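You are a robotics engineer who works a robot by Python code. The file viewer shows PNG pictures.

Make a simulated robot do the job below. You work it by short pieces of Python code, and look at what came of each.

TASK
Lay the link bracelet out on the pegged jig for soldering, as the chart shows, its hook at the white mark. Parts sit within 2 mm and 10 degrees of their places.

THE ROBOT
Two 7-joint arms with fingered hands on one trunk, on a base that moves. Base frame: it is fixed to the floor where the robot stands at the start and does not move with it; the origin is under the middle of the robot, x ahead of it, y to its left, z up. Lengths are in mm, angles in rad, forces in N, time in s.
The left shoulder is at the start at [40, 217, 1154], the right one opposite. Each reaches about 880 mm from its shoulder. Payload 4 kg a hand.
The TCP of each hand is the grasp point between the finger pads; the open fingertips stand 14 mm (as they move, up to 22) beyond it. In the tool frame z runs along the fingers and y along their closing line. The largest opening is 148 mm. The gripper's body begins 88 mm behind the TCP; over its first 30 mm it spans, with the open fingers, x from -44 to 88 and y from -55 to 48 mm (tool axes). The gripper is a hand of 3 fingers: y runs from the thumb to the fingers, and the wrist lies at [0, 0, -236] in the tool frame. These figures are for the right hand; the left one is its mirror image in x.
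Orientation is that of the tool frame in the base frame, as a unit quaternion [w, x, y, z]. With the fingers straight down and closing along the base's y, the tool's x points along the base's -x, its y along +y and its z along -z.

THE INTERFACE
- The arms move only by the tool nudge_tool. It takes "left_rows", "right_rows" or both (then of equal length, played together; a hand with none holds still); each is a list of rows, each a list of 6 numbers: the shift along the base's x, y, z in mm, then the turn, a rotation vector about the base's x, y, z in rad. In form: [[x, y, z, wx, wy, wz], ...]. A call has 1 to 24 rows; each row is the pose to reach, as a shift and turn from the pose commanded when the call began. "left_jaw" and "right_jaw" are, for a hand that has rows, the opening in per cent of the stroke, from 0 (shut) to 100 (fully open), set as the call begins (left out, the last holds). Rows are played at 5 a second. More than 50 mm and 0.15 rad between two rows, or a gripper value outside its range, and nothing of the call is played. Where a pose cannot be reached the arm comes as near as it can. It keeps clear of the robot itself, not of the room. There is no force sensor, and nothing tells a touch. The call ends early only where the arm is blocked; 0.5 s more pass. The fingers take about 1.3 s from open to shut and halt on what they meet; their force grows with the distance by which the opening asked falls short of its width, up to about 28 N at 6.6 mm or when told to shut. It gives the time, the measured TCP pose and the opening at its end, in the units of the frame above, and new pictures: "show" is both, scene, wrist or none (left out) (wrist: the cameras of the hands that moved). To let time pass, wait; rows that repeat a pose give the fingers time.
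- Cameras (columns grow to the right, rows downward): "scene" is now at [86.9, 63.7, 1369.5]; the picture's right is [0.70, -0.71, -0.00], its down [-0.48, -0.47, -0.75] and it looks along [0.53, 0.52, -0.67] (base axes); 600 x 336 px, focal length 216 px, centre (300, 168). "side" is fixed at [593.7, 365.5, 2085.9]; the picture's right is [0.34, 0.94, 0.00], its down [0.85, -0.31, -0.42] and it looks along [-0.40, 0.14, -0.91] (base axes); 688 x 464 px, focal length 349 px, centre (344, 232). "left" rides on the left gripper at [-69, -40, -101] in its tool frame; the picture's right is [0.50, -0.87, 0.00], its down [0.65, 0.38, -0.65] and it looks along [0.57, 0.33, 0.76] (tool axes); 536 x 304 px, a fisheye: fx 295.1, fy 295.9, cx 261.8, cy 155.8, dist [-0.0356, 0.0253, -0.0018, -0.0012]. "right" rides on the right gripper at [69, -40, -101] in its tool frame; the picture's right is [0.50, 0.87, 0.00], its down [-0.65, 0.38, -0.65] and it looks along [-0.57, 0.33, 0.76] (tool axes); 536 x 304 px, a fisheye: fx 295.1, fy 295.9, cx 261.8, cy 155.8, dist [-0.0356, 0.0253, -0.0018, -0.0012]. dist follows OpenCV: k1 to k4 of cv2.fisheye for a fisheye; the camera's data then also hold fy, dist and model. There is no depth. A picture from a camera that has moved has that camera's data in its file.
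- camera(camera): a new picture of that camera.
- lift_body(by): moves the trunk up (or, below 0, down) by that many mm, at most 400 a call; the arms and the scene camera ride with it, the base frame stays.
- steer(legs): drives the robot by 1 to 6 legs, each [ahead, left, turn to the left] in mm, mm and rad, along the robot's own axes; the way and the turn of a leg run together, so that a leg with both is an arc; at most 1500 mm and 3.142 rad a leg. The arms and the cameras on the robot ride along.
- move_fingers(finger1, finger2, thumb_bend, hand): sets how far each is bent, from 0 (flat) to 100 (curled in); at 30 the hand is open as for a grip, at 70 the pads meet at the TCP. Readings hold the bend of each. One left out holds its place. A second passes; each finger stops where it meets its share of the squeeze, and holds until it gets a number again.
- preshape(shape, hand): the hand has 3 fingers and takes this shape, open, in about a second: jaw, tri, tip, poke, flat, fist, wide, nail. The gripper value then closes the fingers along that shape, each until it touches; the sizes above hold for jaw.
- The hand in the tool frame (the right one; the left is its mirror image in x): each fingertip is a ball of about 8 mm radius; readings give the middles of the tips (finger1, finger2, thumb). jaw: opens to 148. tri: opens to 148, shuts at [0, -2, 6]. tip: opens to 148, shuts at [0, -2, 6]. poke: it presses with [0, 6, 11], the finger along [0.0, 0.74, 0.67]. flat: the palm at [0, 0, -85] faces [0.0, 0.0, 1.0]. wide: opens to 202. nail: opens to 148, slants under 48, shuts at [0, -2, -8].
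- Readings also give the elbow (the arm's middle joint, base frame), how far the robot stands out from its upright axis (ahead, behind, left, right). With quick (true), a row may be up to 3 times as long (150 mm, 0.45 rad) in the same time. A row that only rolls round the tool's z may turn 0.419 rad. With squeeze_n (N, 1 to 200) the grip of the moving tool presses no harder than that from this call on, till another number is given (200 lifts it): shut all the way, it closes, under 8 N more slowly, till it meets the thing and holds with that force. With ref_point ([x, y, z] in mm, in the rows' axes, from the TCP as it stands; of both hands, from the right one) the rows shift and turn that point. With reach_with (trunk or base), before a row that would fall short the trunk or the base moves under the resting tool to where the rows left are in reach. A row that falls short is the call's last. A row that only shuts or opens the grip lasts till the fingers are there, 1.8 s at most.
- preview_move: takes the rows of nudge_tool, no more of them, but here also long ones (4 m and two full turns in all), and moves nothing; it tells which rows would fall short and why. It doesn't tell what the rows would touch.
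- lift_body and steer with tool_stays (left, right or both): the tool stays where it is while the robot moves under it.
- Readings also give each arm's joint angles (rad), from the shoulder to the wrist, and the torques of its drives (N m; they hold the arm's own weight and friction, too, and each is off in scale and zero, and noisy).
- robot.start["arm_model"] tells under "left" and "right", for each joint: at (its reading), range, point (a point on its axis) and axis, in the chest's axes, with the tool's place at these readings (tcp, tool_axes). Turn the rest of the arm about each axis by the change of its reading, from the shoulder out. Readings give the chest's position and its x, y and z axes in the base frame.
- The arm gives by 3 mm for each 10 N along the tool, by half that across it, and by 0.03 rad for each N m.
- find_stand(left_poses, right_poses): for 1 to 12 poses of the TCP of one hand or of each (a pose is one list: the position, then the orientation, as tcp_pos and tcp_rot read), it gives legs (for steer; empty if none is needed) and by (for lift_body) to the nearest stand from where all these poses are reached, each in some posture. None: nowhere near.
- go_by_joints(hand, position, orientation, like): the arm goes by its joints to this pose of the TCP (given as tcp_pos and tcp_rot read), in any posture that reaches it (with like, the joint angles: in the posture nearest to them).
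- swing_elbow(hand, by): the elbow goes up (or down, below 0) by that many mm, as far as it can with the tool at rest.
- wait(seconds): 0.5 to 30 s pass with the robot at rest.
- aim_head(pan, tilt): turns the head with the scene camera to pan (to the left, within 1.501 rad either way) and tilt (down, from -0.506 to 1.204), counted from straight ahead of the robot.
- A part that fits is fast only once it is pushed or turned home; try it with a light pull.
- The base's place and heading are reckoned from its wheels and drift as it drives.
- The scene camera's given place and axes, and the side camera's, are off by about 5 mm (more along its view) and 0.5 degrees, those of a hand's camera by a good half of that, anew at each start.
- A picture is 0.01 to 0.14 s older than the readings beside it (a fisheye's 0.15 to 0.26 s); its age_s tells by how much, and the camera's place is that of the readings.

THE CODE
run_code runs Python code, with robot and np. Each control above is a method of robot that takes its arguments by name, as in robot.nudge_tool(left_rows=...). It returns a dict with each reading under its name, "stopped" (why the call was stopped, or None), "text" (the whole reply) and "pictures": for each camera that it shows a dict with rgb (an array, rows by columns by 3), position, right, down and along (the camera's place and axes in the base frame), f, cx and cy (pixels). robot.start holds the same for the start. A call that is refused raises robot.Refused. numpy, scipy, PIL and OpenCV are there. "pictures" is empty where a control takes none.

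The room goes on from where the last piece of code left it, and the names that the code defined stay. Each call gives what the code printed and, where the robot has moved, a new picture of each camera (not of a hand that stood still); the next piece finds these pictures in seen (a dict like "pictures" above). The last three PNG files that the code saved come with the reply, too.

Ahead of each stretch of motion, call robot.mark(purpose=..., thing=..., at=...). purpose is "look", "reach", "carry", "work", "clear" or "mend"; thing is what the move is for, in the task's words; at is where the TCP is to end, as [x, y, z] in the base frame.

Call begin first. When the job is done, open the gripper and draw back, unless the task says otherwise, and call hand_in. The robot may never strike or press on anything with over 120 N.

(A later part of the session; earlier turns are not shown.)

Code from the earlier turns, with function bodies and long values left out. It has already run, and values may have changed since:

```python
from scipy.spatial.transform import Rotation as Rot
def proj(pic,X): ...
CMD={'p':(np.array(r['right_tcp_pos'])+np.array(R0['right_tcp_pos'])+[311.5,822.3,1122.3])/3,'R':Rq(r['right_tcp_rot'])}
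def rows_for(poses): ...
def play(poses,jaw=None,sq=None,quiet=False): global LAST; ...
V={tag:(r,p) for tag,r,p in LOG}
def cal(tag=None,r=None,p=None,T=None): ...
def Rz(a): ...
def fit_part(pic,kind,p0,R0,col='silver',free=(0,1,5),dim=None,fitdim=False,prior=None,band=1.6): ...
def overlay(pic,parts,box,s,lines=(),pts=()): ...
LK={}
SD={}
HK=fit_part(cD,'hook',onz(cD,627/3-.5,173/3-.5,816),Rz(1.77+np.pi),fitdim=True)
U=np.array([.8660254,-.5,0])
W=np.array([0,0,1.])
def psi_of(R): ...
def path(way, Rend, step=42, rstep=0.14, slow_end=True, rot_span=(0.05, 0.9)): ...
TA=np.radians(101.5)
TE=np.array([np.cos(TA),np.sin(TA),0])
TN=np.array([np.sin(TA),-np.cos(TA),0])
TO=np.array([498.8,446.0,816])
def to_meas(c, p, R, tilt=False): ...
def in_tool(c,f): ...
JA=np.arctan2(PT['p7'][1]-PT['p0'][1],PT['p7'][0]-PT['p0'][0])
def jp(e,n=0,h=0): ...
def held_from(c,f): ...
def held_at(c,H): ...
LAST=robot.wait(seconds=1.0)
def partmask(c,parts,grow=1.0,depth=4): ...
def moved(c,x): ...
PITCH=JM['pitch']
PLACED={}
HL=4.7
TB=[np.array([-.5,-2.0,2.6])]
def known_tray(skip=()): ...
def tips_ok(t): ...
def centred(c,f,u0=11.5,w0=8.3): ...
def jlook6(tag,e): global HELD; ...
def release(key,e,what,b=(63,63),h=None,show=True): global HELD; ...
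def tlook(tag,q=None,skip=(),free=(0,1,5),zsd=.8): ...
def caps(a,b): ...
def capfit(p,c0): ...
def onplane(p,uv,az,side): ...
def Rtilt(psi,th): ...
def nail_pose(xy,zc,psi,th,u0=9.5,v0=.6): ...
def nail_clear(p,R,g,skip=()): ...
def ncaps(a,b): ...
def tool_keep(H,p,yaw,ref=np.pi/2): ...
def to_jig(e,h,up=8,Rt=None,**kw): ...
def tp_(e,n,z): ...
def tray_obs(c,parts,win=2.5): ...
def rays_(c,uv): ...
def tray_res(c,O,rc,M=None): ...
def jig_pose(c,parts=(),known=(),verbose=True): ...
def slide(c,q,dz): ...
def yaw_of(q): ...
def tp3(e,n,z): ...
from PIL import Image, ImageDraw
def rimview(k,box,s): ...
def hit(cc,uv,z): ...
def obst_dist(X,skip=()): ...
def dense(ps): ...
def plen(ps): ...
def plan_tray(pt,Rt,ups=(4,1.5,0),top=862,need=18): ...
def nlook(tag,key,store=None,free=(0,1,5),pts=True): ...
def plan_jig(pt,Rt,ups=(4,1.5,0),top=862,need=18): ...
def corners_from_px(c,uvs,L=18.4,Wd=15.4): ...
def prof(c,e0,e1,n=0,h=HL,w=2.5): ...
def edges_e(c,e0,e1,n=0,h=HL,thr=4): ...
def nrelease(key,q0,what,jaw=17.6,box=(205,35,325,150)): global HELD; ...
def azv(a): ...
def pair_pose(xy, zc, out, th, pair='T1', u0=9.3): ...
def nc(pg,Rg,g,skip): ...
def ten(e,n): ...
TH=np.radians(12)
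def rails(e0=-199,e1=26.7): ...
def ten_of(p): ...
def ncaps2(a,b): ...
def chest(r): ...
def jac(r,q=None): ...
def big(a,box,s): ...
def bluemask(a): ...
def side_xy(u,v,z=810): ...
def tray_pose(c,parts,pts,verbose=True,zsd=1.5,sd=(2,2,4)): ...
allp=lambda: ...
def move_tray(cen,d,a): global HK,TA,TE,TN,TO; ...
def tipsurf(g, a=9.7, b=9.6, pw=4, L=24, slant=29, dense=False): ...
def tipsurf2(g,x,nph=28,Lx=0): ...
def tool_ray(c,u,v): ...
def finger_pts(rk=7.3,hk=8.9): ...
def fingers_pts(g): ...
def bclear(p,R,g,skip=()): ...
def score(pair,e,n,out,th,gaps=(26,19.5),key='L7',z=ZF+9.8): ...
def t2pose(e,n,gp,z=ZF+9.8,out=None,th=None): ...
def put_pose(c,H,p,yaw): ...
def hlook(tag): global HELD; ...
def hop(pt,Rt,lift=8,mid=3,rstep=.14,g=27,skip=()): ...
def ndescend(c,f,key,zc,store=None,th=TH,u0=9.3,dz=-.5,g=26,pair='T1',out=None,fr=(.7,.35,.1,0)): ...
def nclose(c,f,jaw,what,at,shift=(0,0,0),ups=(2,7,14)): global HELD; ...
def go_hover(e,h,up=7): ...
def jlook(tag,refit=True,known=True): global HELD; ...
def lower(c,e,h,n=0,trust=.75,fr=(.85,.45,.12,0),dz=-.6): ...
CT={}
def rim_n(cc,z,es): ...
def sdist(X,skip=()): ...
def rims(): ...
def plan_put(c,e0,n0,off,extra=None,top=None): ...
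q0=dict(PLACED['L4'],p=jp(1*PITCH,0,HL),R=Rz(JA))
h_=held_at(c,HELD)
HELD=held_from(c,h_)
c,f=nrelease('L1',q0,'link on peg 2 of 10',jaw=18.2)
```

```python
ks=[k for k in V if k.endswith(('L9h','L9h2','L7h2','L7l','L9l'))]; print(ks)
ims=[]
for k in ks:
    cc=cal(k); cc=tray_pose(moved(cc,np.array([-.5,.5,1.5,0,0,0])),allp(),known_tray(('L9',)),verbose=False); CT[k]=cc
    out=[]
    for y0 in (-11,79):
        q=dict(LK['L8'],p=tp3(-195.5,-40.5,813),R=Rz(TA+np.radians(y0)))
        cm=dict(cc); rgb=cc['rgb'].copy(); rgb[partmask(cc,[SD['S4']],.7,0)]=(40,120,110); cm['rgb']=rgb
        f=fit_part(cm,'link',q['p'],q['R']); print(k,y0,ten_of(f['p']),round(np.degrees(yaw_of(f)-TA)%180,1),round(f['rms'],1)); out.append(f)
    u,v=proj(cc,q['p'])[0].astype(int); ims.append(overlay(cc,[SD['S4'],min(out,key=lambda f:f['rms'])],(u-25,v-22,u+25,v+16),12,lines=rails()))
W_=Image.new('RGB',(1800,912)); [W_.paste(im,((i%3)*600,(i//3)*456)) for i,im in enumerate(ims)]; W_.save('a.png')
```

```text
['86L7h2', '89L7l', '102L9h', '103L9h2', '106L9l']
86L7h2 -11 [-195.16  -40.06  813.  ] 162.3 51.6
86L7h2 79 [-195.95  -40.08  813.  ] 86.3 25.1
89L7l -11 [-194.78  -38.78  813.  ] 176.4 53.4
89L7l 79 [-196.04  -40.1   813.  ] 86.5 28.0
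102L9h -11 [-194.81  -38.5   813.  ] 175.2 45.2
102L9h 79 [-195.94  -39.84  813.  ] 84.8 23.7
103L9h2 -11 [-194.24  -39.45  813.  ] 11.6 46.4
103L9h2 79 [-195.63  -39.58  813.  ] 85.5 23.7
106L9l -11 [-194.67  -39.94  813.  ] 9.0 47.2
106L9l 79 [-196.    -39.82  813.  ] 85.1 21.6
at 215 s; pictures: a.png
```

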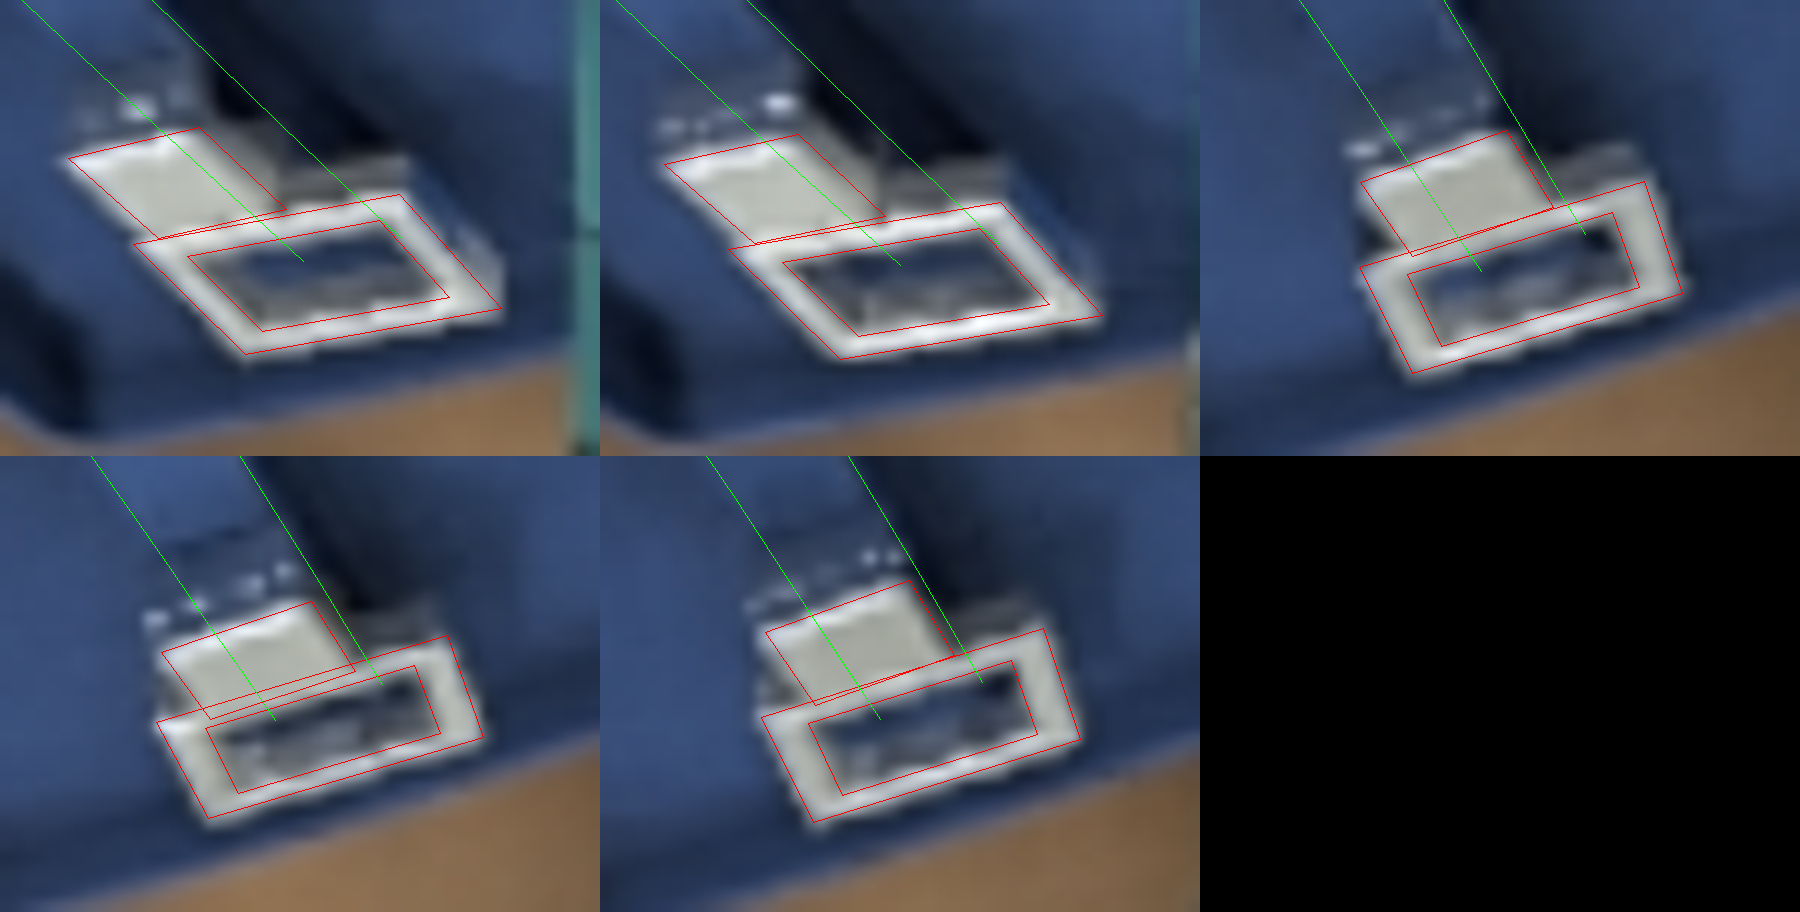

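```python
def sdist(X,skip=()):
    e=(X-TO)@TE; n=(X-TO)@TN; z=X[:,2]; out={}
    def bd(*d):
        d=np.array(d); return np.linalg.norm(np.clip(d,0,None),axis=0)+np.minimum(d.max(0),0)
    for k,n0 in enumerate((-39.5,0,39.5,79)): out['rail%d'%k]=bd(np.abs(e+89)-115.7,np.abs(n-n0)-3.65,z-809.4)
    out['rim']=np.minimum.reduce([bd(np.abs(n+72.1)-1.4,z-810.7,np.abs(e+89)-129.5),bd(np.abs(n-112)-1.8,z-810.7,np.abs(e+89)-129.5),bd(np.abs(e-38.6)-1.8,z-810.7,np.abs(n-19.75)-94),bd(np.abs(e+216.6)-1.8,z-810.7,np.abs(n-19.75)-94)])
    for k,q in list(LK.items())+list(SD.items())+([('H',HK)] if HK is not None else []):
        if k in skip: continue
        d=(X-q['p'])@q['R']; out[k]=bd(np.abs(d[:,0])-q['dim'][0]/2,np.abs(d[:,1])-q['dim'][1]/2,d[:,2])
    return out
LK['L8']=dict(LK['L8'],p=tp3(-195.9,-39.8,813),R=Rz(TA+np.radians(85.3)))
for th in (0,3,6):
  for out in (-4.7,0,3):
    pg,Rg=pair_pose(ten(-195.9,-39.8),809.4+9.6,TA+np.radians(out),np.radians(th),'T1',10.2); print(th,out,bclear(pg,Rg,28,('L8',)),bclear(pg,Rg,14,('L8',))['f2'])
```

```text
0 -4.7 {'f1': ('rail1', 5.2, 'G3', 1.3), 'f2': ('rim', 4.4, 'S4', 37.0), 'th': ('rim', 2.2, 'S4', 9.4)} ('rim', -0.1, 'S4', 30.1)
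0 0 {'f1': ('rail1', 5.3, 'G3', 2.1), 'f2': ('rim', 4.5, 'S4', 37.1), 'th': ('rim', 2.0, 'S4', 10.5)} ('rim', -0.1, 'S4', 30.1)
0 3 {'f1': ('rail1', 5.3, 'G3', 2.1), 'f2': ('rim', 4.5, 'S4', 37.1), 'th': ('rim', 1.9, 'S4', 11.1)} ('rim', -0.1, 'S4', 30.1)
3 -4.7 {'f1': ('rail1', 5.0, 'G3', 0.6), 'f2': ('rim', 5.5, 'S4', 37.1), 'th': ('rim', 2.1, 'S4', 9.3)} ('rim', 1.1, 'S4', 30.1)
3 0 {'f1': ('rail1', 5.1, 'G3', 1.3), 'f2': ('rim', 5.5, 'S4', 37.2), 'th': ('rim', 1.8, 'S4', 10.3)} ('rim', 1.1, 'S4', 30.2)
3 3 {'f1': ('rail1', 5.2, 'G3', 1.5), 'f2': ('rim', 5.5, 'S4', 37.2), 'th': ('rim', 1.8, 'S4', 11.0)} ('rim', 1.1, 'S4', 30.2)
6 -4.7 {'f1': ('rail1', 4.9, 'G3', -0.1), 'f2': ('rim', 6.6, 'S4', 37.2), 'th': ('rim', 2.0, 'S4', 9.2)} ('rim', 2.3, 'S4', 30.2)
6 0 {'f1': ('rail1', 5.0, 'G3', 0.5), 'f2': ('rim', 6.7, 'S4', 37.3), 'th': ('rim', 1.7, 'S4', 10.3)} ('rim', 2.3, 'S4', 30.3)
6 3 {'f1': ('rail1', 5.0, 'G3', 0.6), 'f2': ('rim', 6.6, 'S4', 37.2), 'th': ('rim', 1.7, 'S4', 10.9)} ('rim', 2.3, 'S4', 30.2)
at 215 s; pictures: none, as the robot has not moved
```

```python
def l8pose(e,n,z=809.4+9.9):
    pg,Rg=pair_pose(ten(e,n),z,TA,np.radians(1),'T1',10.2); piv=tp3(e,n,z); Rr=Rot.from_rotvec(-np.radians(2)*TE).as_matrix()
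    return piv+Rr@(pg-piv),Rr@Rg
pg,Rg=l8pose(-196.6,-39.8); print(bclear(pg,Rg,28),bclear(pg,Rg,14,('L8',))['f2'])
OFF=np.array([0.,-1.5,2.6])
ps=plan_tray(pg-OFF+[0,0,9],Rg)
print(robot.preview_move(right_rows=rows_for(ps))['text'][:200])
robot.mark(purpose="reach", thing="link", at=[float(v) for v in pg])
play(ps,jaw=19.2)
TB[0]=OFF.copy()
c,f=nlook('L8h','L8'); print(ten_of(f['p']),np.degrees(yaw_of(f)-TA),LAST['right_fingertips'])
overlay(c,[f]+list(SD.values()),(150,30,390,220),4,lines=rails(-204.7)+rims()).save('a.png')
```

```text
{'f1': ('rail1', 6.5, 'G3', 3.0), 'f2': ('rim', 5.6, 'L8', 17.9), 'th': ('rim', 1.5, 'L8', 3.3)} ('rim', 0.8, 'S4', 30.9)
16 rows, chart clear 30 27 (455, 505, (0.1, 0.9))
every row is in reach
right fingertips at the last pose, as now bent (base frame): [[519.0, 249.0, 830.0], [507.0, 214.0, 831.0], [483.0, 241.0, 829.0]]
t 219.7 tcp [502.6, 233.9, 821.2] err [-1.6  -1.61  0.64] rot err(mrad) [-4. -0. -7.] gap 27.5 stopped None
(pictures until still: 5 )
tray fix [ 1.18  0.19 -0.37 -1.75 -0.41  1.93] sd [0.43 1.99 0.41] edges 20 pts 0 rms 0.64
part moved [ 0.43 -1.45  0.  ] yaw -174.1 in tool [ 9.69 -0.33  8.84] 85.4 rms 27.2 true-cmd [ 0.61 -1.18  1.5 ] read-cmd [-1.6  -1.61  0.64]
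[-197.4   -39.65  813.  ] -274.90140724603737 [[19.8, 11.1, -7.4], [-18.3, 11.3, -8.4], [-0.5, -22.4, -8.2]]
at 220 s; pictures: scene, right, side, a.png
```

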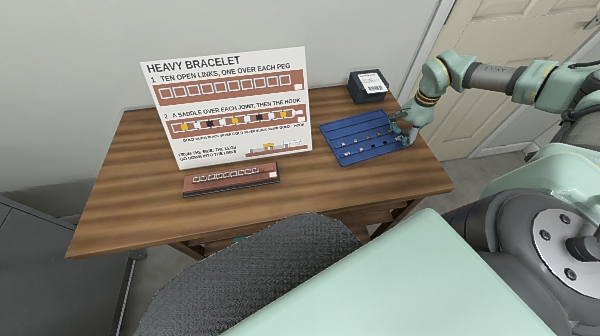

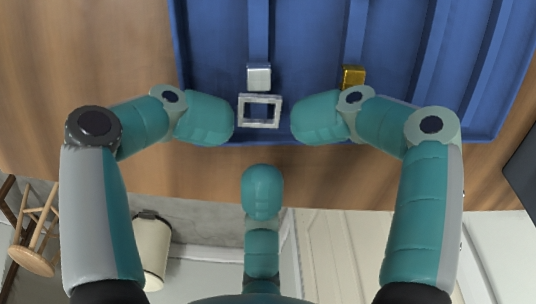

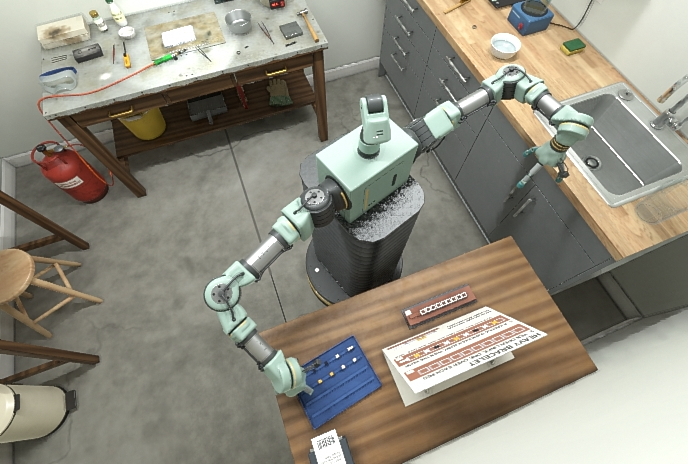

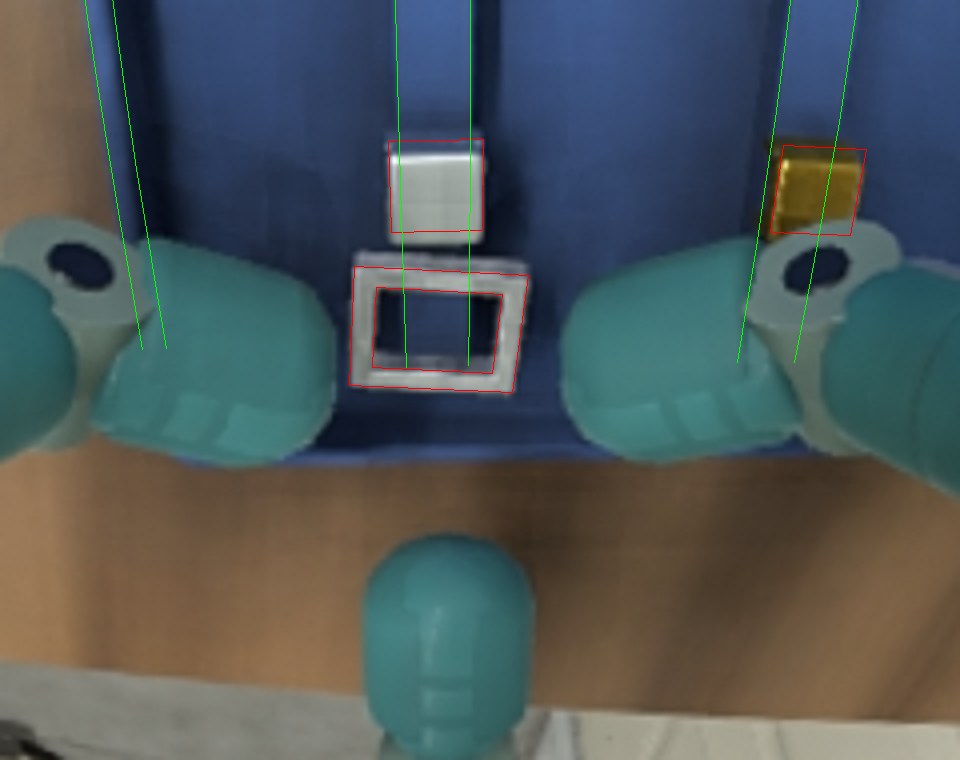

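```python
def known_tray(skip=()):
    return [q for k,q in LK.items() if k not in skip]+[q for k,q in SD.items() if k not in skip and k[0] in 'SG']+([HK] if (HK is not None and 'H' not in skip) else [])
c=tray_pose(moved(c,np.r_[TE*1.4,0,0,0]),allp(),known_tray(('L8',))); TB[0]=c['T'][0]-CMD['p']
q=LK['L8']; f=fit_part(c,'link',q['p'],q['R']); f['col']='silver'; LK['L8']=f; en=ten_of(f['p']); print(en,in_tool(c,f),TB[0])
pg,Rg=l8pose(en[0]-.6,en[1]); print(bclear(pg,Rg,27.5))
p,R=to_meas(c,pg,Rg); p=p+[0,0,-.9]; d=p-CMD['p']; print('step',d)
play([(p+[0,0,-d[2]*a],R) for a in (.7,.35,.1,0)])
TB[0]=TB[0]+[0,0,.9]
c,f=nlook('L8g','L8'); print(ten_of(f['p']),'pose err',ten_of(c['T'][0])-ten_of(pg),bclear(*c['T'],27.5))
overlay(c,[f]+list(SD.values()),(150,30,390,220),4,lines=rails(-204.7)+rims()).save('a.png')
```

```text
tray fix [ 0.09 -0.14 -0.02 -0.6  -0.42  1.02] sd [0.22 0.54 0.39] edges 20 pts 1 rms 0.58
[-196.14  -39.6   813.  ] (array([ 9.71, -0.33,  8.81]), np.float64(85.38146971751743)) [0.43 0.06 1.49]
{'f1': ('rail1', 6.5, 'G3', 3.0), 'f2': ('rim', 5.5, 'L8', 17.6), 'th': ('rim', 1.5, 'L8', 3.2)}
step [-0.21 -1.66 -8.79]
t 220.9 tcp [502.6, 233.4, 813.3] err [-1.4  -0.45  1.52] rot err(mrad) [-7.  0. -1.] gap 27.5 stopped None
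(pictures until still: 5 )
tray fix [ 0.43  0.73  1.56 -1.18 -0.37  1.75] sd [0.22 0.53 0.38] edges 20 pts 1 rms 0.59
part moved [-0.11 -0.08  0.  ] yaw -174.3 in tool [10.54  0.46  2.22] 84.7 rms 26.4 true-cmd [0.24 0.57 3.68] read-cmd [-1.4  -0.45  1.52]
[-196.2   -39.72  813.  ] pose err [ 0.54 -0.1   1.3 ] {'f1': ('rail1', 7.6, 'L8', 3.8), 'f2': ('rim', 6.0, 'L8', 17.4), 'th': ('rim', 2.6, 'L8', 3.7)}
at 221 s; pictures: scene, right, side, a.png
```

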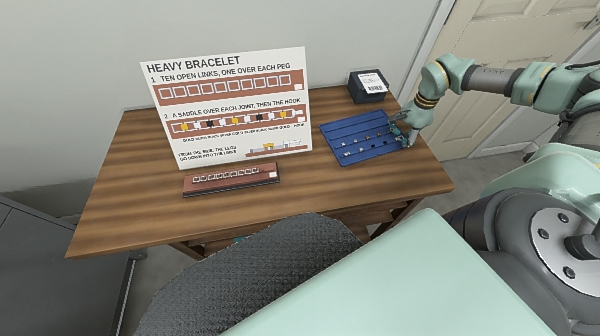

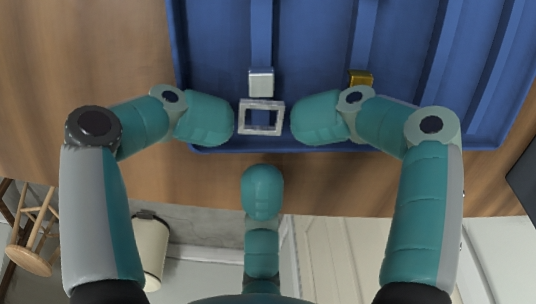

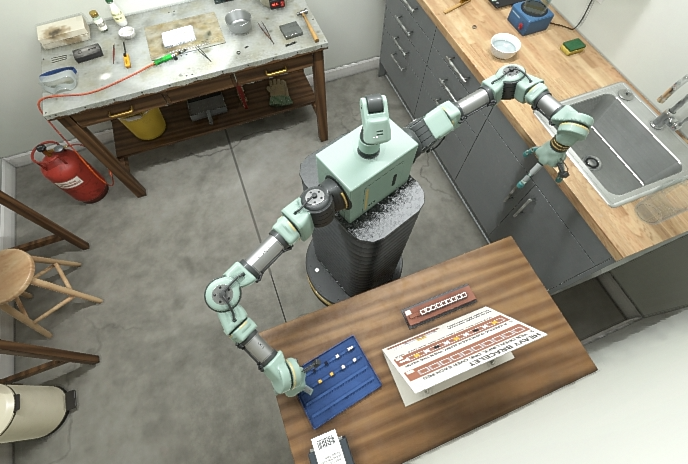

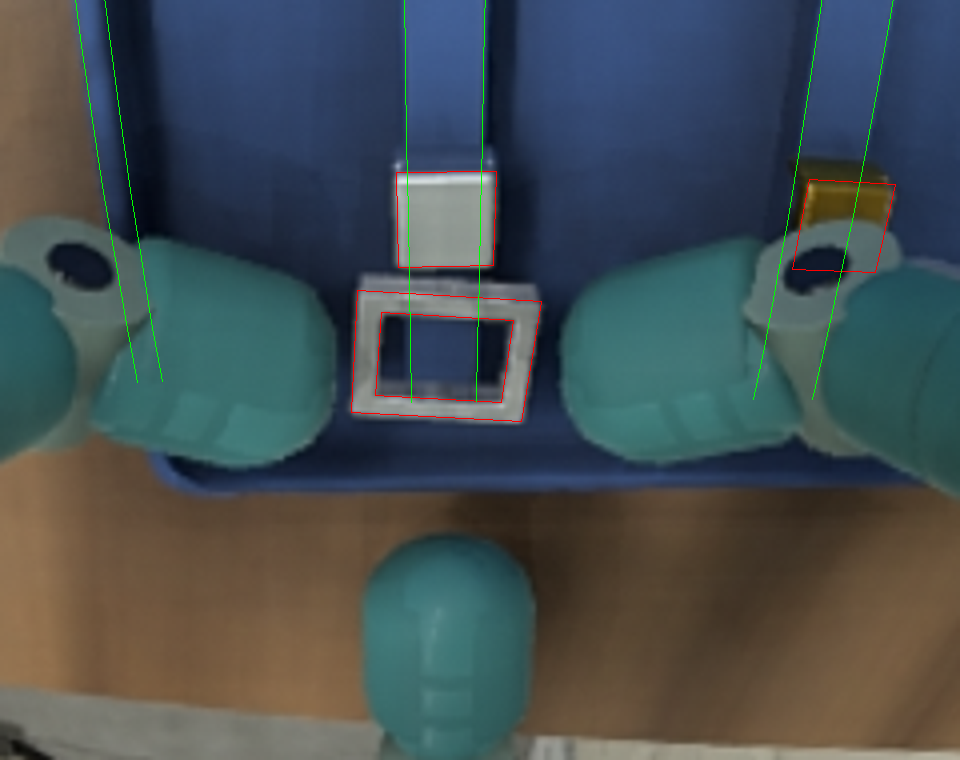

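```python
LK['L8']=f
c1,c2,f1=nclose(c,f,12.8,'link (to a free rail, for a grip across its width)',tp3(-111,39.5,815),shift=(0,0,-1.2))
```

```text
t 221.8 tcp [503.1, 232.6, 813.0] err [-0.9  -1.25  2.42] rot err(mrad) [-7.  0. -1.] gap 23.5 stopped None
t 223.1 tcp [504.1, 233.6, 825.4] err [ 0.1  -0.25  0.82] rot err(mrad) [-9. -1. -1.] gap 19.1 stopped None
(pictures until still: 5 )
held (array([9.51, 0.08, 1.03]), np.float64(79.01715983523489)) rms 24.8 normal [0.05 0.16 0.99] 24.1 [[15.9, 9.9, -8.7], [-12.8, 8.0, -8.9], [0.2, -18.8, -8.3]]
at 223 s; pictures: scene, right, side, a.png
```

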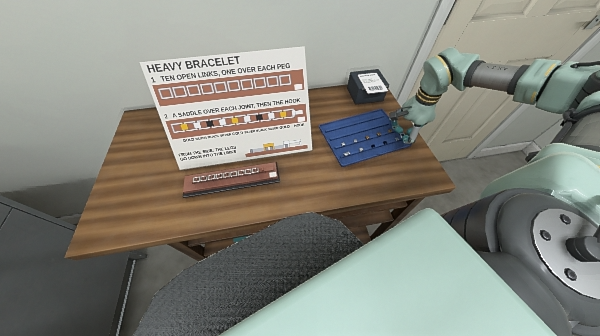

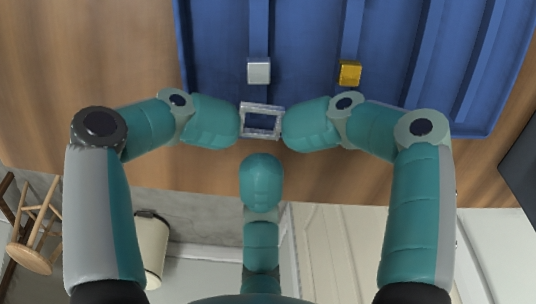

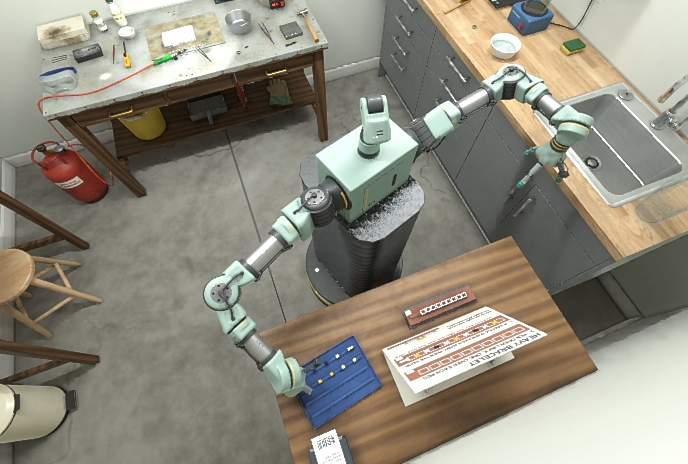

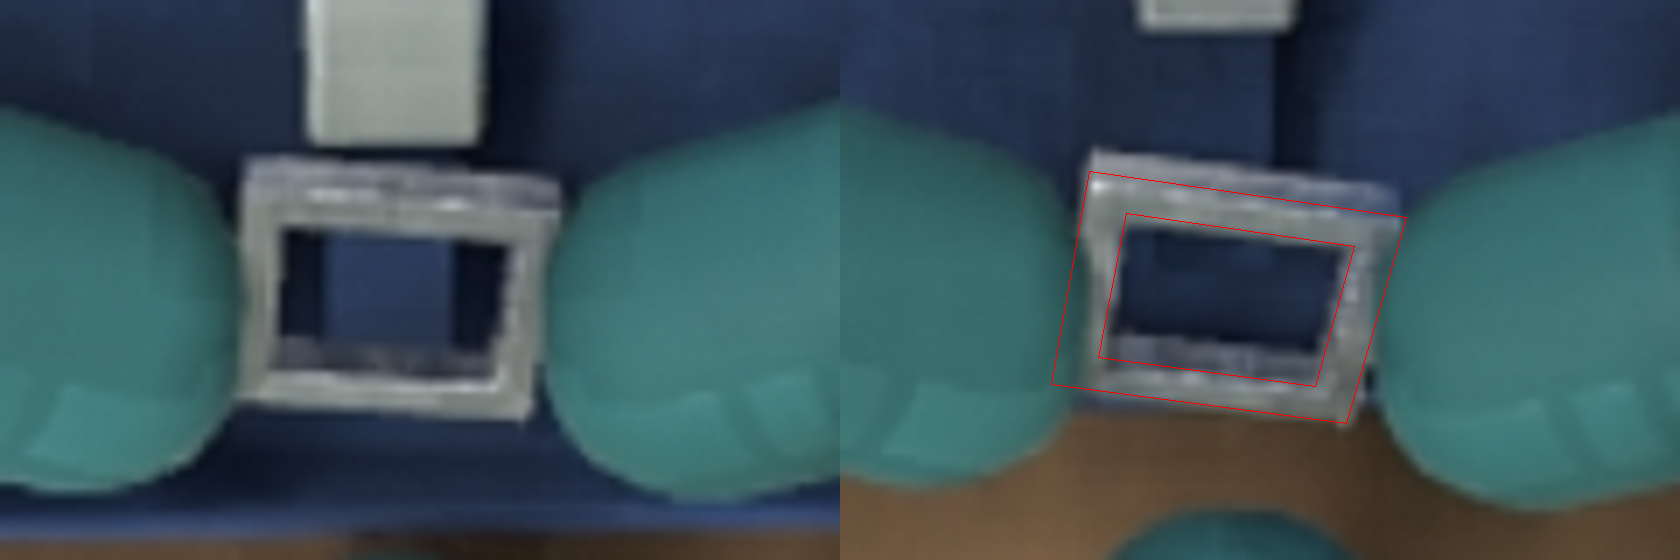

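```python
del LK['L8']
TB[0]=TB[0]+[0,0,-1.5]
c2,f=hlook('L8l')
def put_pose2(c,e0,n0,yaw,extra):
    pp,Rp=put_pose(c,HELD,tp3(e0,n0,813.8),yaw); Rp=Rot.from_rotvec(extra).as_matrix()@Rp; return tp3(e0,n0,813.8)-Rp@HELD['p'],Rp
EX=np.radians(2)*TE-np.radians(2)*TN
for e0 in (-111,-116,-121,-160):
    pp,Rp=put_pose2(c2,e0,39.5,TA+np.pi/2,EX); pg,Rg=pair_pose(ten(e0,39.5),809.4+9.6,TA-np.pi/2,TH,'T1',9.3)
    print(e0,round(np.degrees(psi_of(Rp))),Rp@W,'set',bclear(pp,Rp,28),'\n    regrip',bclear(pg,Rg,27),bclear(pg,Rg,9)['f2'])
```

```text
(pictures until still: 5 )
tray fix [ 0.58  0.88  0.75 -0.69 -0.67  1.91] sd [0.23 0.57 0.4 ] edges 20 pts 1 rms 0.57
held at [-196.45  -39.4   826.26] yaw 79.3 rms 25.4 uvw [9.51 0.08 1.03] true-cmd [0.82 1.45 2.94]
-111 112 [ 0.01 -0.05 -1.  ] set {'f1': ('rail3', 6.1, 'G1', 46.4), 'f2': ('rail2', 3.2, 'G2', 32.6), 'th': ('rail1', 6.3, 'G1', 3.6)} 
    regrip {'f1': ('rail2', -0.7, 'G2', 27.5), 'f2': ('rail1', 7.2, 'G1', 10.0), 'th': ('rail2', -0.7, 'G1', 27.5)} ('rail1', 9.5, 'G1', 10.8)
-116 112 [ 0.01 -0.05 -1.  ] set {'f1': ('rail3', 6.1, 'G1', 47.4), 'f2': ('rail2', 3.2, 'G2', 33.5), 'th': ('rail1', 6.3, 'G2', 6.8)} 
    regrip {'f1': ('rail2', -0.7, 'G2', 27.5), 'f2': ('rail1', 7.2, 'G2', 6.2), 'th': ('rail2', -0.7, 'G1', 27.6)} ('rail1', 9.5, 'G2', 7.5)
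-121 112 [ 0.01 -0.05 -1.  ] set {'f1': ('rail3', 6.1, 'G2', 47.5), 'f2': ('rail2', 3.2, 'G2', 34.8), 'th': ('rail1', 6.3, 'G2', 2.7)} 
    regrip {'f1': ('rail2', -0.7, 'G2', 27.6), 'f2': ('rail1', 7.2, 'G2', 3.1), 'th': ('rail2', -0.7, 'G1', 28.1)} ('rail1', 9.5, 'G2', 4.7)
-160 112 [ 0.01 -0.05 -1.  ] set {'f1': ('rail3', 6.1, 'G2', 47.3), 'f2': ('rail2', 3.2, 'G3', 33.4), 'th': ('rail1', 6.3, 'G3', 7.2)} 
    regrip {'f1': ('rail2', -0.7, 'G3', 27.5), 'f2': ('rail1', 7.2, 'G3', 6.6), 'th': ('rail2', -0.7, 'G2', 27.6)} ('rail1', 9.5, 'G3', 7.8)
at 223 s; pictures: none, as the robot has not moved
```

```python
pp,Rp=put_pose2(c2,-116,39.5,TA+np.pi/2,EX); OFF=np.array([-1.8,-.5,4.2])
R=Rp@c2['T'][1].T@c2['cmd'][1]; p=pp-OFF; P0=CMD['p']; top=max(P0[2]+5,p[2]+18); d=(p-P0)*[1,1,0]; d/=np.linalg.norm(d)
ps=path([[*(P0+d*12)[:2],top],[*(p-d*8)[:2],top],p+[0,0,7]],R,step=36)+[(p+[0,0,a],R) for a in (3,.8,0)]
cl=[min(min(v[1],v[3]) for v in bclear(x+OFF,R_,20).values()) for x,R_ in dense(ps)]; print(len(ps),cl); assert min(cl)>2.5
play(ps); TB[0]=OFF.copy()
c,f=hlook('put')
overlay(c,[f]+list(SD.values()),(150,30,390,220),4,lines=rails(-204.7)).save('a.png')
```

```text
9 [12.6, 11.3, 12.1, 14.9, 14.1, 13.9, 11.5, 10.3, 11.6, 9.5, 5.6, 3.4, 2.6]
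t 226.1 tcp [571.2, 328.0, 811.9] err [ 0.39 -2.14  0.78] rot err(mrad) [-5. -2. -3.] gap 19.2 stopped None
tray fix [ 2.39 -0.19 -1.94 -0.83  0.77  4.86] sd [0.11 0.45 0.14] edges 30 pts 2 rms 0.78
held at [-117.51   42.26  811.87] yaw -86.4 rms 16.9 uvw [8.56 0.35 1.08] true-cmd [ 0.59 -0.69  2.26]
at 226 s; pictures: scene, right, side, a.png
```

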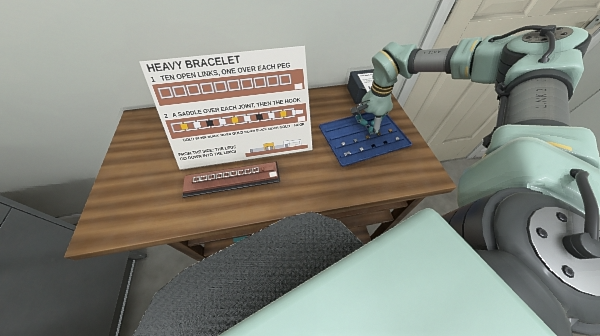

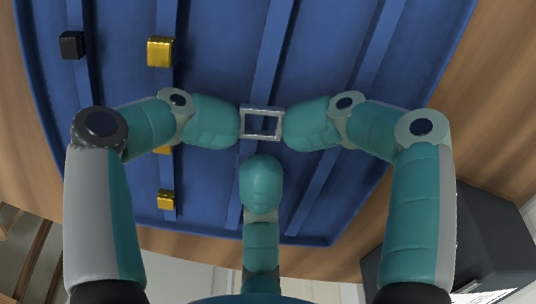

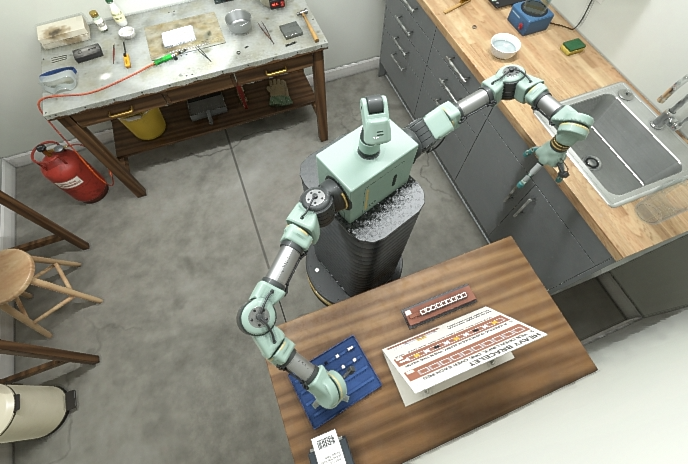

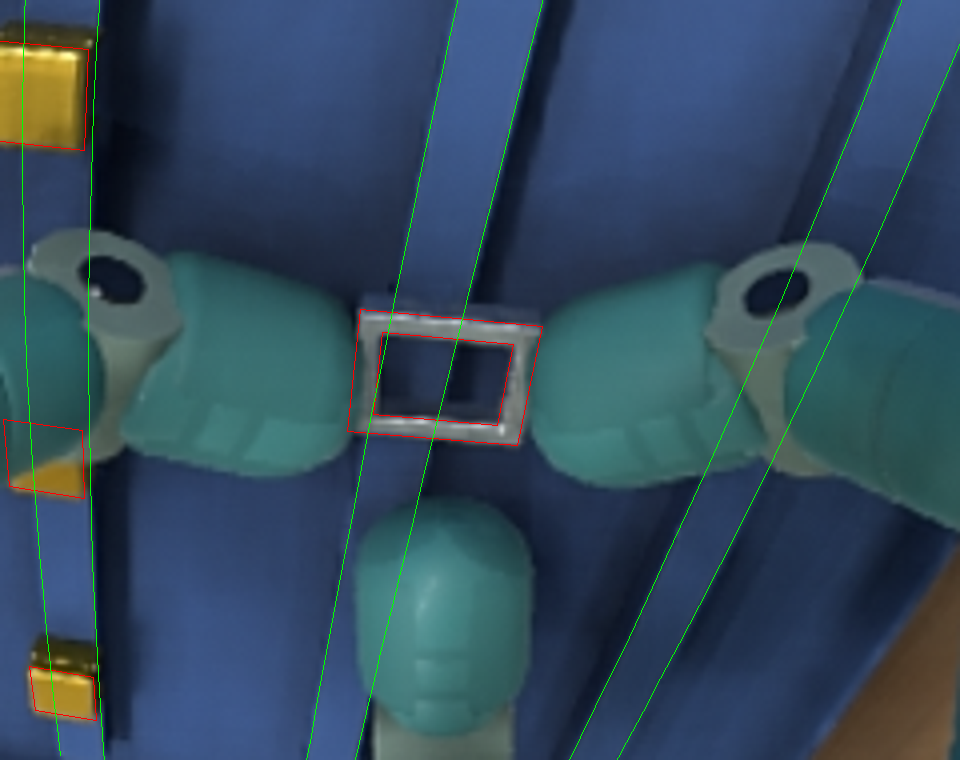

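```python
HELD=held_from(c,slide(c,f,813-f['p'][2])); print(ten_of(held_at(c,HELD)['p']))
P0=CMD['p'].copy(); R=CMD['R']
p=P0-TN*2.7+[0,0,.9]
play([(P0-TN*.6+[0,0,1.4],R),(p+[0,0,.3],R),(p,R)])
c,f=hlook('put2')
assert abs(ten_of(f['p'])[1]-39.5)<1.7 and f['p'][2]<815
robot.mark(purpose="clear", thing="link (on the free rail)", at=[float(v) for v in c['T'][0]+[0,0,8]])
play([(p,R)],jaw=18.6)
LK['L8']=dict(f,p=tp3(*ten_of(f['p'])[:2],813.)); HELD=None
c,f=nlook('put3','L8'); LK['L8']=f; print(ten_of(f['p']))
overlay(c,[f]+list(SD.values()),(150,30,390,220),4,lines=rails(-204.7)).save('a.png')
```

```text
[-116.65   42.11  813.  ]
t 227.3 tcp [567.7, 328.5, 812.8] err [-0.46 -1.13  0.78] rot err(mrad) [-5. -2. -3.] gap 19.1 stopped None
tray fix [-0.73 -0.26  0.39 -1.03  0.09  5.  ] sd [0.11 0.45 0.14] edges 29 pts 2 rms 0.72
held at [-116.48   38.33  814.28] yaw -87.1 rms 19.1 uvw [ 9.72  0.11 -0.11] true-cmd [-0.14 -0.95  2.65]
t 228.3 tcp [567.7, 328.7, 812.9] err [-0.46 -0.93  0.88] rot err(mrad) [-5. -2. -3.] gap 26.7 stopped None
tray fix [ 0.39  0.29  0.8  -1.42  0.54  5.36] sd [0.11 0.45 0.13] edges 31 pts 2 rms 0.78
part moved [0.54 0.38 0.  ] yaw -164.5 in tool [9.76 0.41 1.35] 83.7 rms 16.8 true-cmd [ 0.12 -0.64  2.83] read-cmd [-0.46 -0.93  0.88]
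[-116.21   38.93  813.  ]
at 228 s; pictures: scene, right, side, a.png
```

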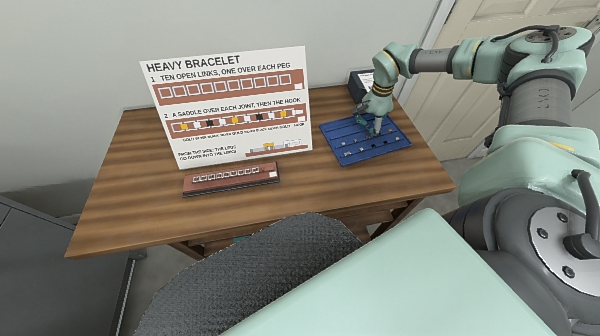

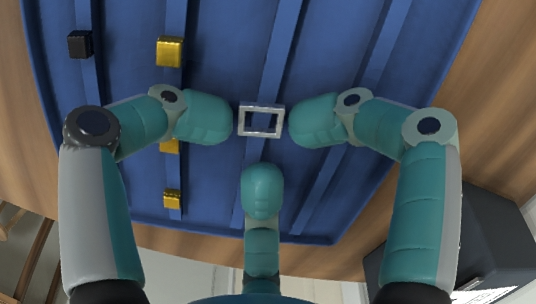

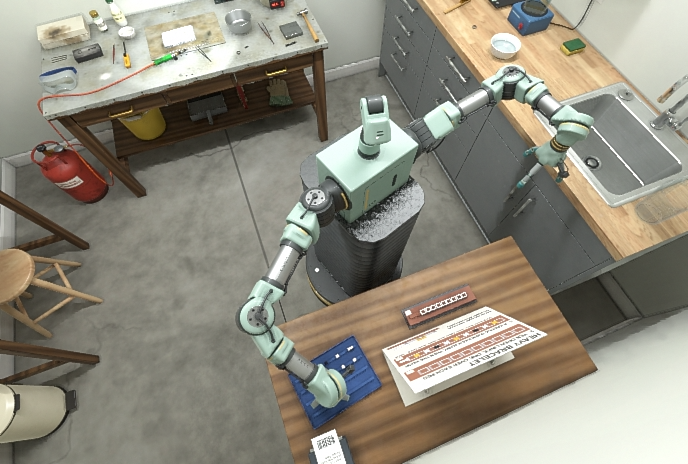

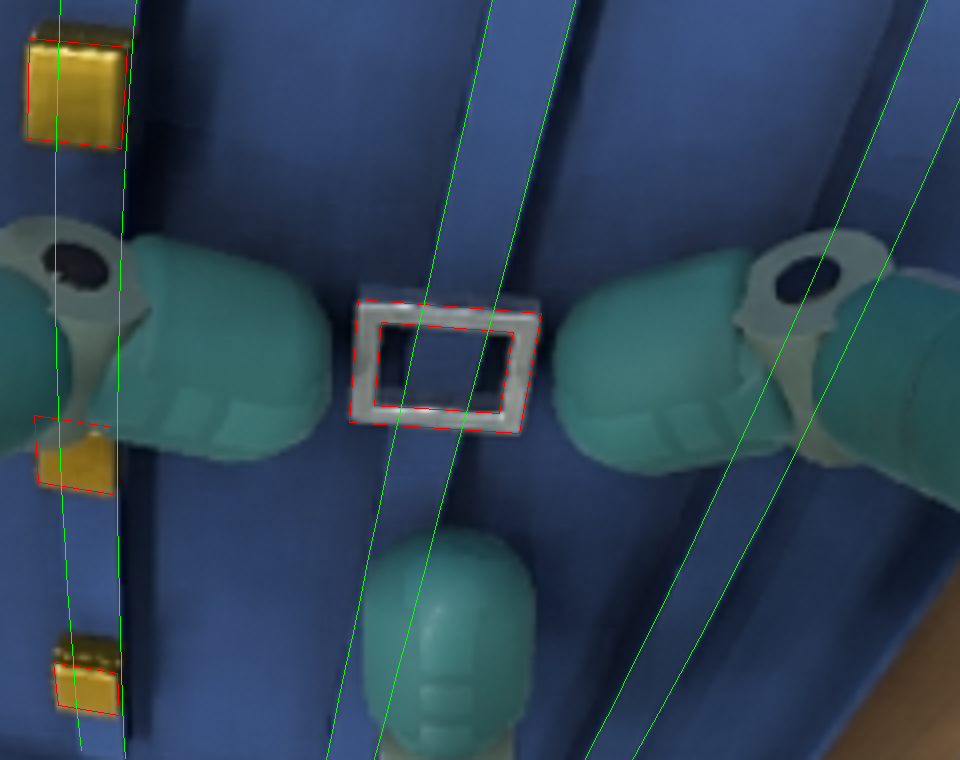

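```python
pg,Rg=pair_pose(f['p'][:2],809.4+10,yaw_of(f)%np.pi,TH,'T1',9.3); print(bclear(pg,Rg,27))
OFF=np.array([-1.0,0,3.2])
ps,cl=hop(pg-OFF+[0,0,8],Rg,lift=9,mid=4,rstep=.145); assert min(cl[1:])>4
robot.mark(purpose="reach", thing="link (across its width)", at=[float(v) for v in pg])
play(ps)
TB[0]=OFF.copy()
c,f=nlook('L8h3','L8'); print(ten_of(f['p']),LAST['right_fingertips'])
overlay(c,[f]+list(SD.values()),(150,30,390,220),4,lines=rails(-204.7)).save('a.png')
```

```text
{'f1': ('rail2', -0.3, 'L8', 3.9), 'f2': ('rail1', 7.5, 'G2', 4.8), 'th': ('rail2', -0.3, 'L8', 4.2)}
15 rows; clear [4.2, 9.1, 9.8, 10.2, 10.5, 10.8, 11.3, 11.3, 10.7, 10.1, 9.5, 9.3, 9.6, 8.5, 7.4]
t 231.8 tcp [555.9, 333.7, 822.0] err [ 0.05 -2.32  1.01] rot err(mrad) [-3.  4. -3.] gap 26.6 stopped None
tray fix [-0.74  1.27 -0.33  2.76  4.15 15.17] sd [0.26 0.67 0.42] edges 42 pts 2 rms 0.6
part moved [-0.29 -0.22  0.  ] yaw -163.3 in tool [12.37  1.71  7.56] -179.4 rms 26.8 true-cmd [-1.61  0.6   2.05] read-cmd [ 0.05 -2.32  1.01]
[-116.37   38.6   813.  ] [[18.8, 10.6, -8.3], [-18.8, 10.5, -8.2], [-0.2, -21.8, -7.9]]
at 232 s; pictures: scene, right, side, a.png
```

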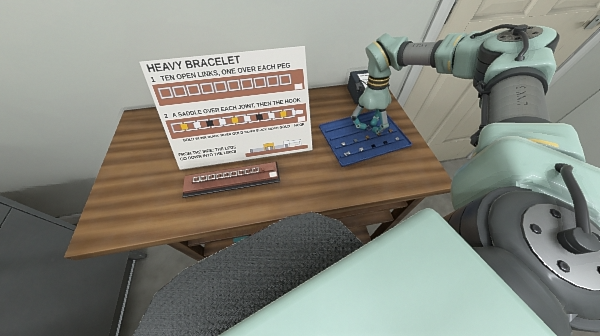

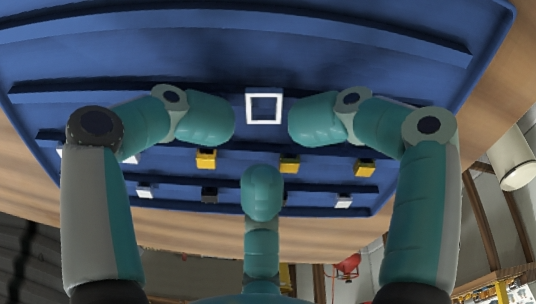

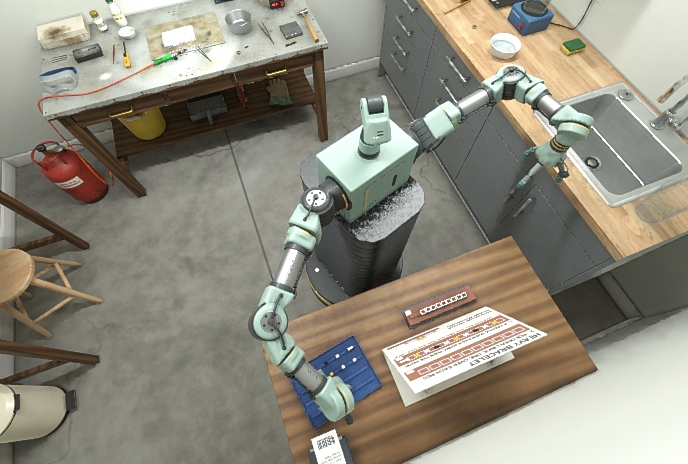

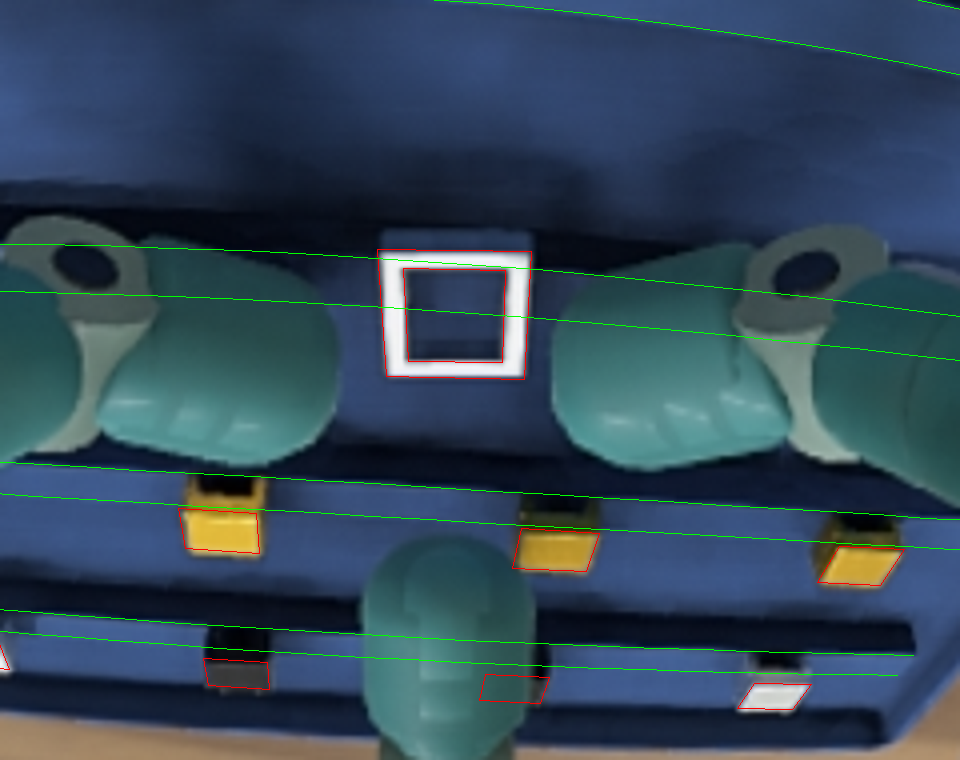

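```python
LK['L8']=f
c,f=ndescend(c,f,'L8',809.4+10,dz=-1.0)
a,b=in_tool(c,f)
if abs(a[0]-10.7)<1.8 and abs(a[1]-.6)<1.3 and -1<a[2]<2.3:
    c1,c2,f1=nclose(c,f,10.6,'link',jp(0,0,6))
else: overlay(c,[f],(185,40,345,170),6).save('a.png')
```

```text
plan {'f1': ('rail2', -0.2, 'L8', 3.6), 'f2': ('rail1', 7.5, 'G2', 4.3), 'th': ('rail2', -0.2, 'L8', 3.9)}
step [ 0.36 -1.04 -7.85]
(pictures until still: 6 )
tray fix [0.06 1.32 0.71 3.24 5.15 3.76] sd [0.36 0.89 0.45] edges 39 pts 1 rms 0.61
part moved [-0.08 -0.4   0.  ] yaw -163.3 in tool [10.3   1.69  1.13] -179.2 rms 35.8 true-cmd [-1.43  1.44  3.19] read-cmd [-0.51 -1.28  1.36]
pose err [0.79 0.34 0.14]
t 234.0 tcp [555.6, 333.6, 814.3] err [-0.61 -1.38  1.16] rot err(mrad) [-5.  2. -6.] gap 17.2 stopped None
t 235.1 tcp [555.2, 333.5, 827.0] err [-1.01 -1.48 -0.14] rot err(mrad) [-5.  2. -6.] gap 16.6 stopped None
(pictures until still: 4 )
held (array([7.29, 0.52, 1.78]), np.float64(171.93884230402642)) rms 39.6 normal [0.02 0.03 1.  ] 39.8 [[14.3, 8.7, -8.2], [-11.0, 5.9, -11.4], [0.8, -16.9, -7.6]]
at 235 s; pictures: scene, right, side, a.png
```

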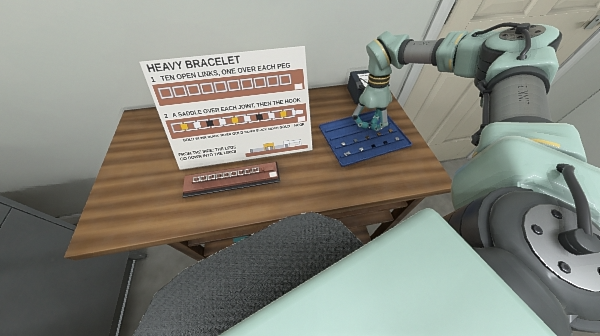

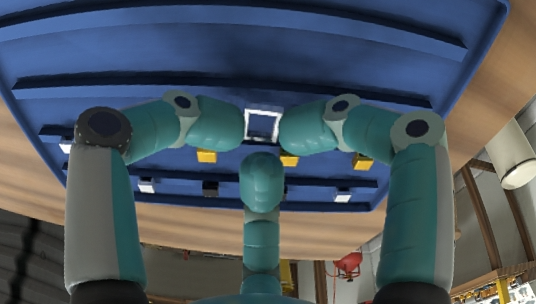

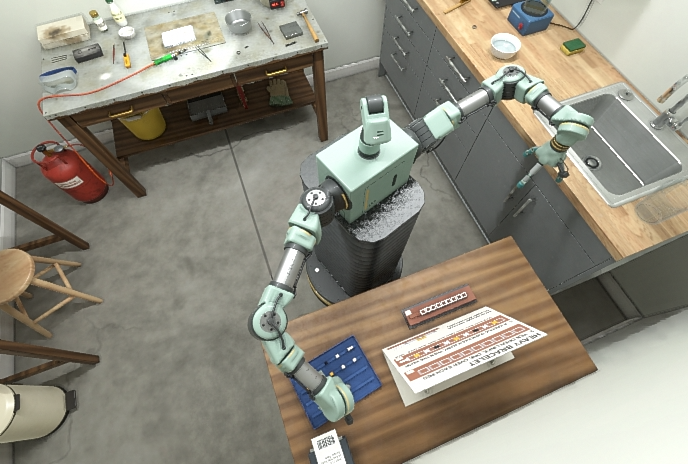

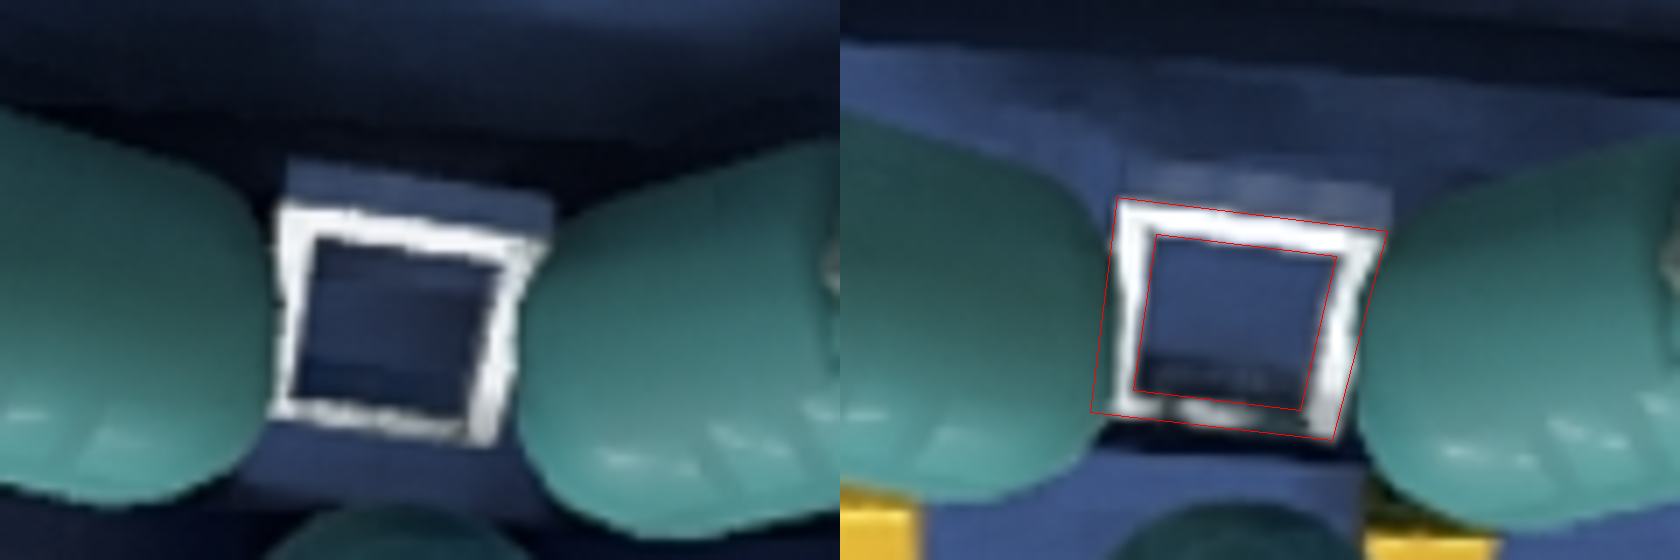

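```python
del LK['L8']
h_=held_at(c2,HELD); h_['R']=Rz(np.radians(3))@h_['R']; HELD=held_from(c2,h_); HELD['p']=HELD['p']+.3*U
JN1=np.array([-2.2,-1.4,0.4])
c=go_hover(0,HL,5.5)
```

```text
17 rows, chart clear 26 23 (445, 490, (0.05, 0.9))
t 239.1 tcp [435.3, 703.4, 837.1] err [-1.8  -0.33  1.38] rot err(mrad) [-6. -1.  1.] gap 16.0 stopped None
(pictures until still: 4 )
hover held uvw [9.09 0.67 1.46] rms 25.4 | on jig e,n,h [ 1.41 -1.37 10.53] yaw 4.3 | true-cmd [-3.59 -1.56  0.76] true-read [-1.35 -1.1  -0.69] obs 16 2
6dof [ 2.91 -1.57 11.84] [10.29  0.61 -0.14] [0.04 0.06] 1.9 25.2 [[14.3, 7.7, -7.2], [-11.0, 5.9, -11.4], [0.8, -16.9, -7.6]]
at 239 s; pictures: scene, right, side, a.png
```

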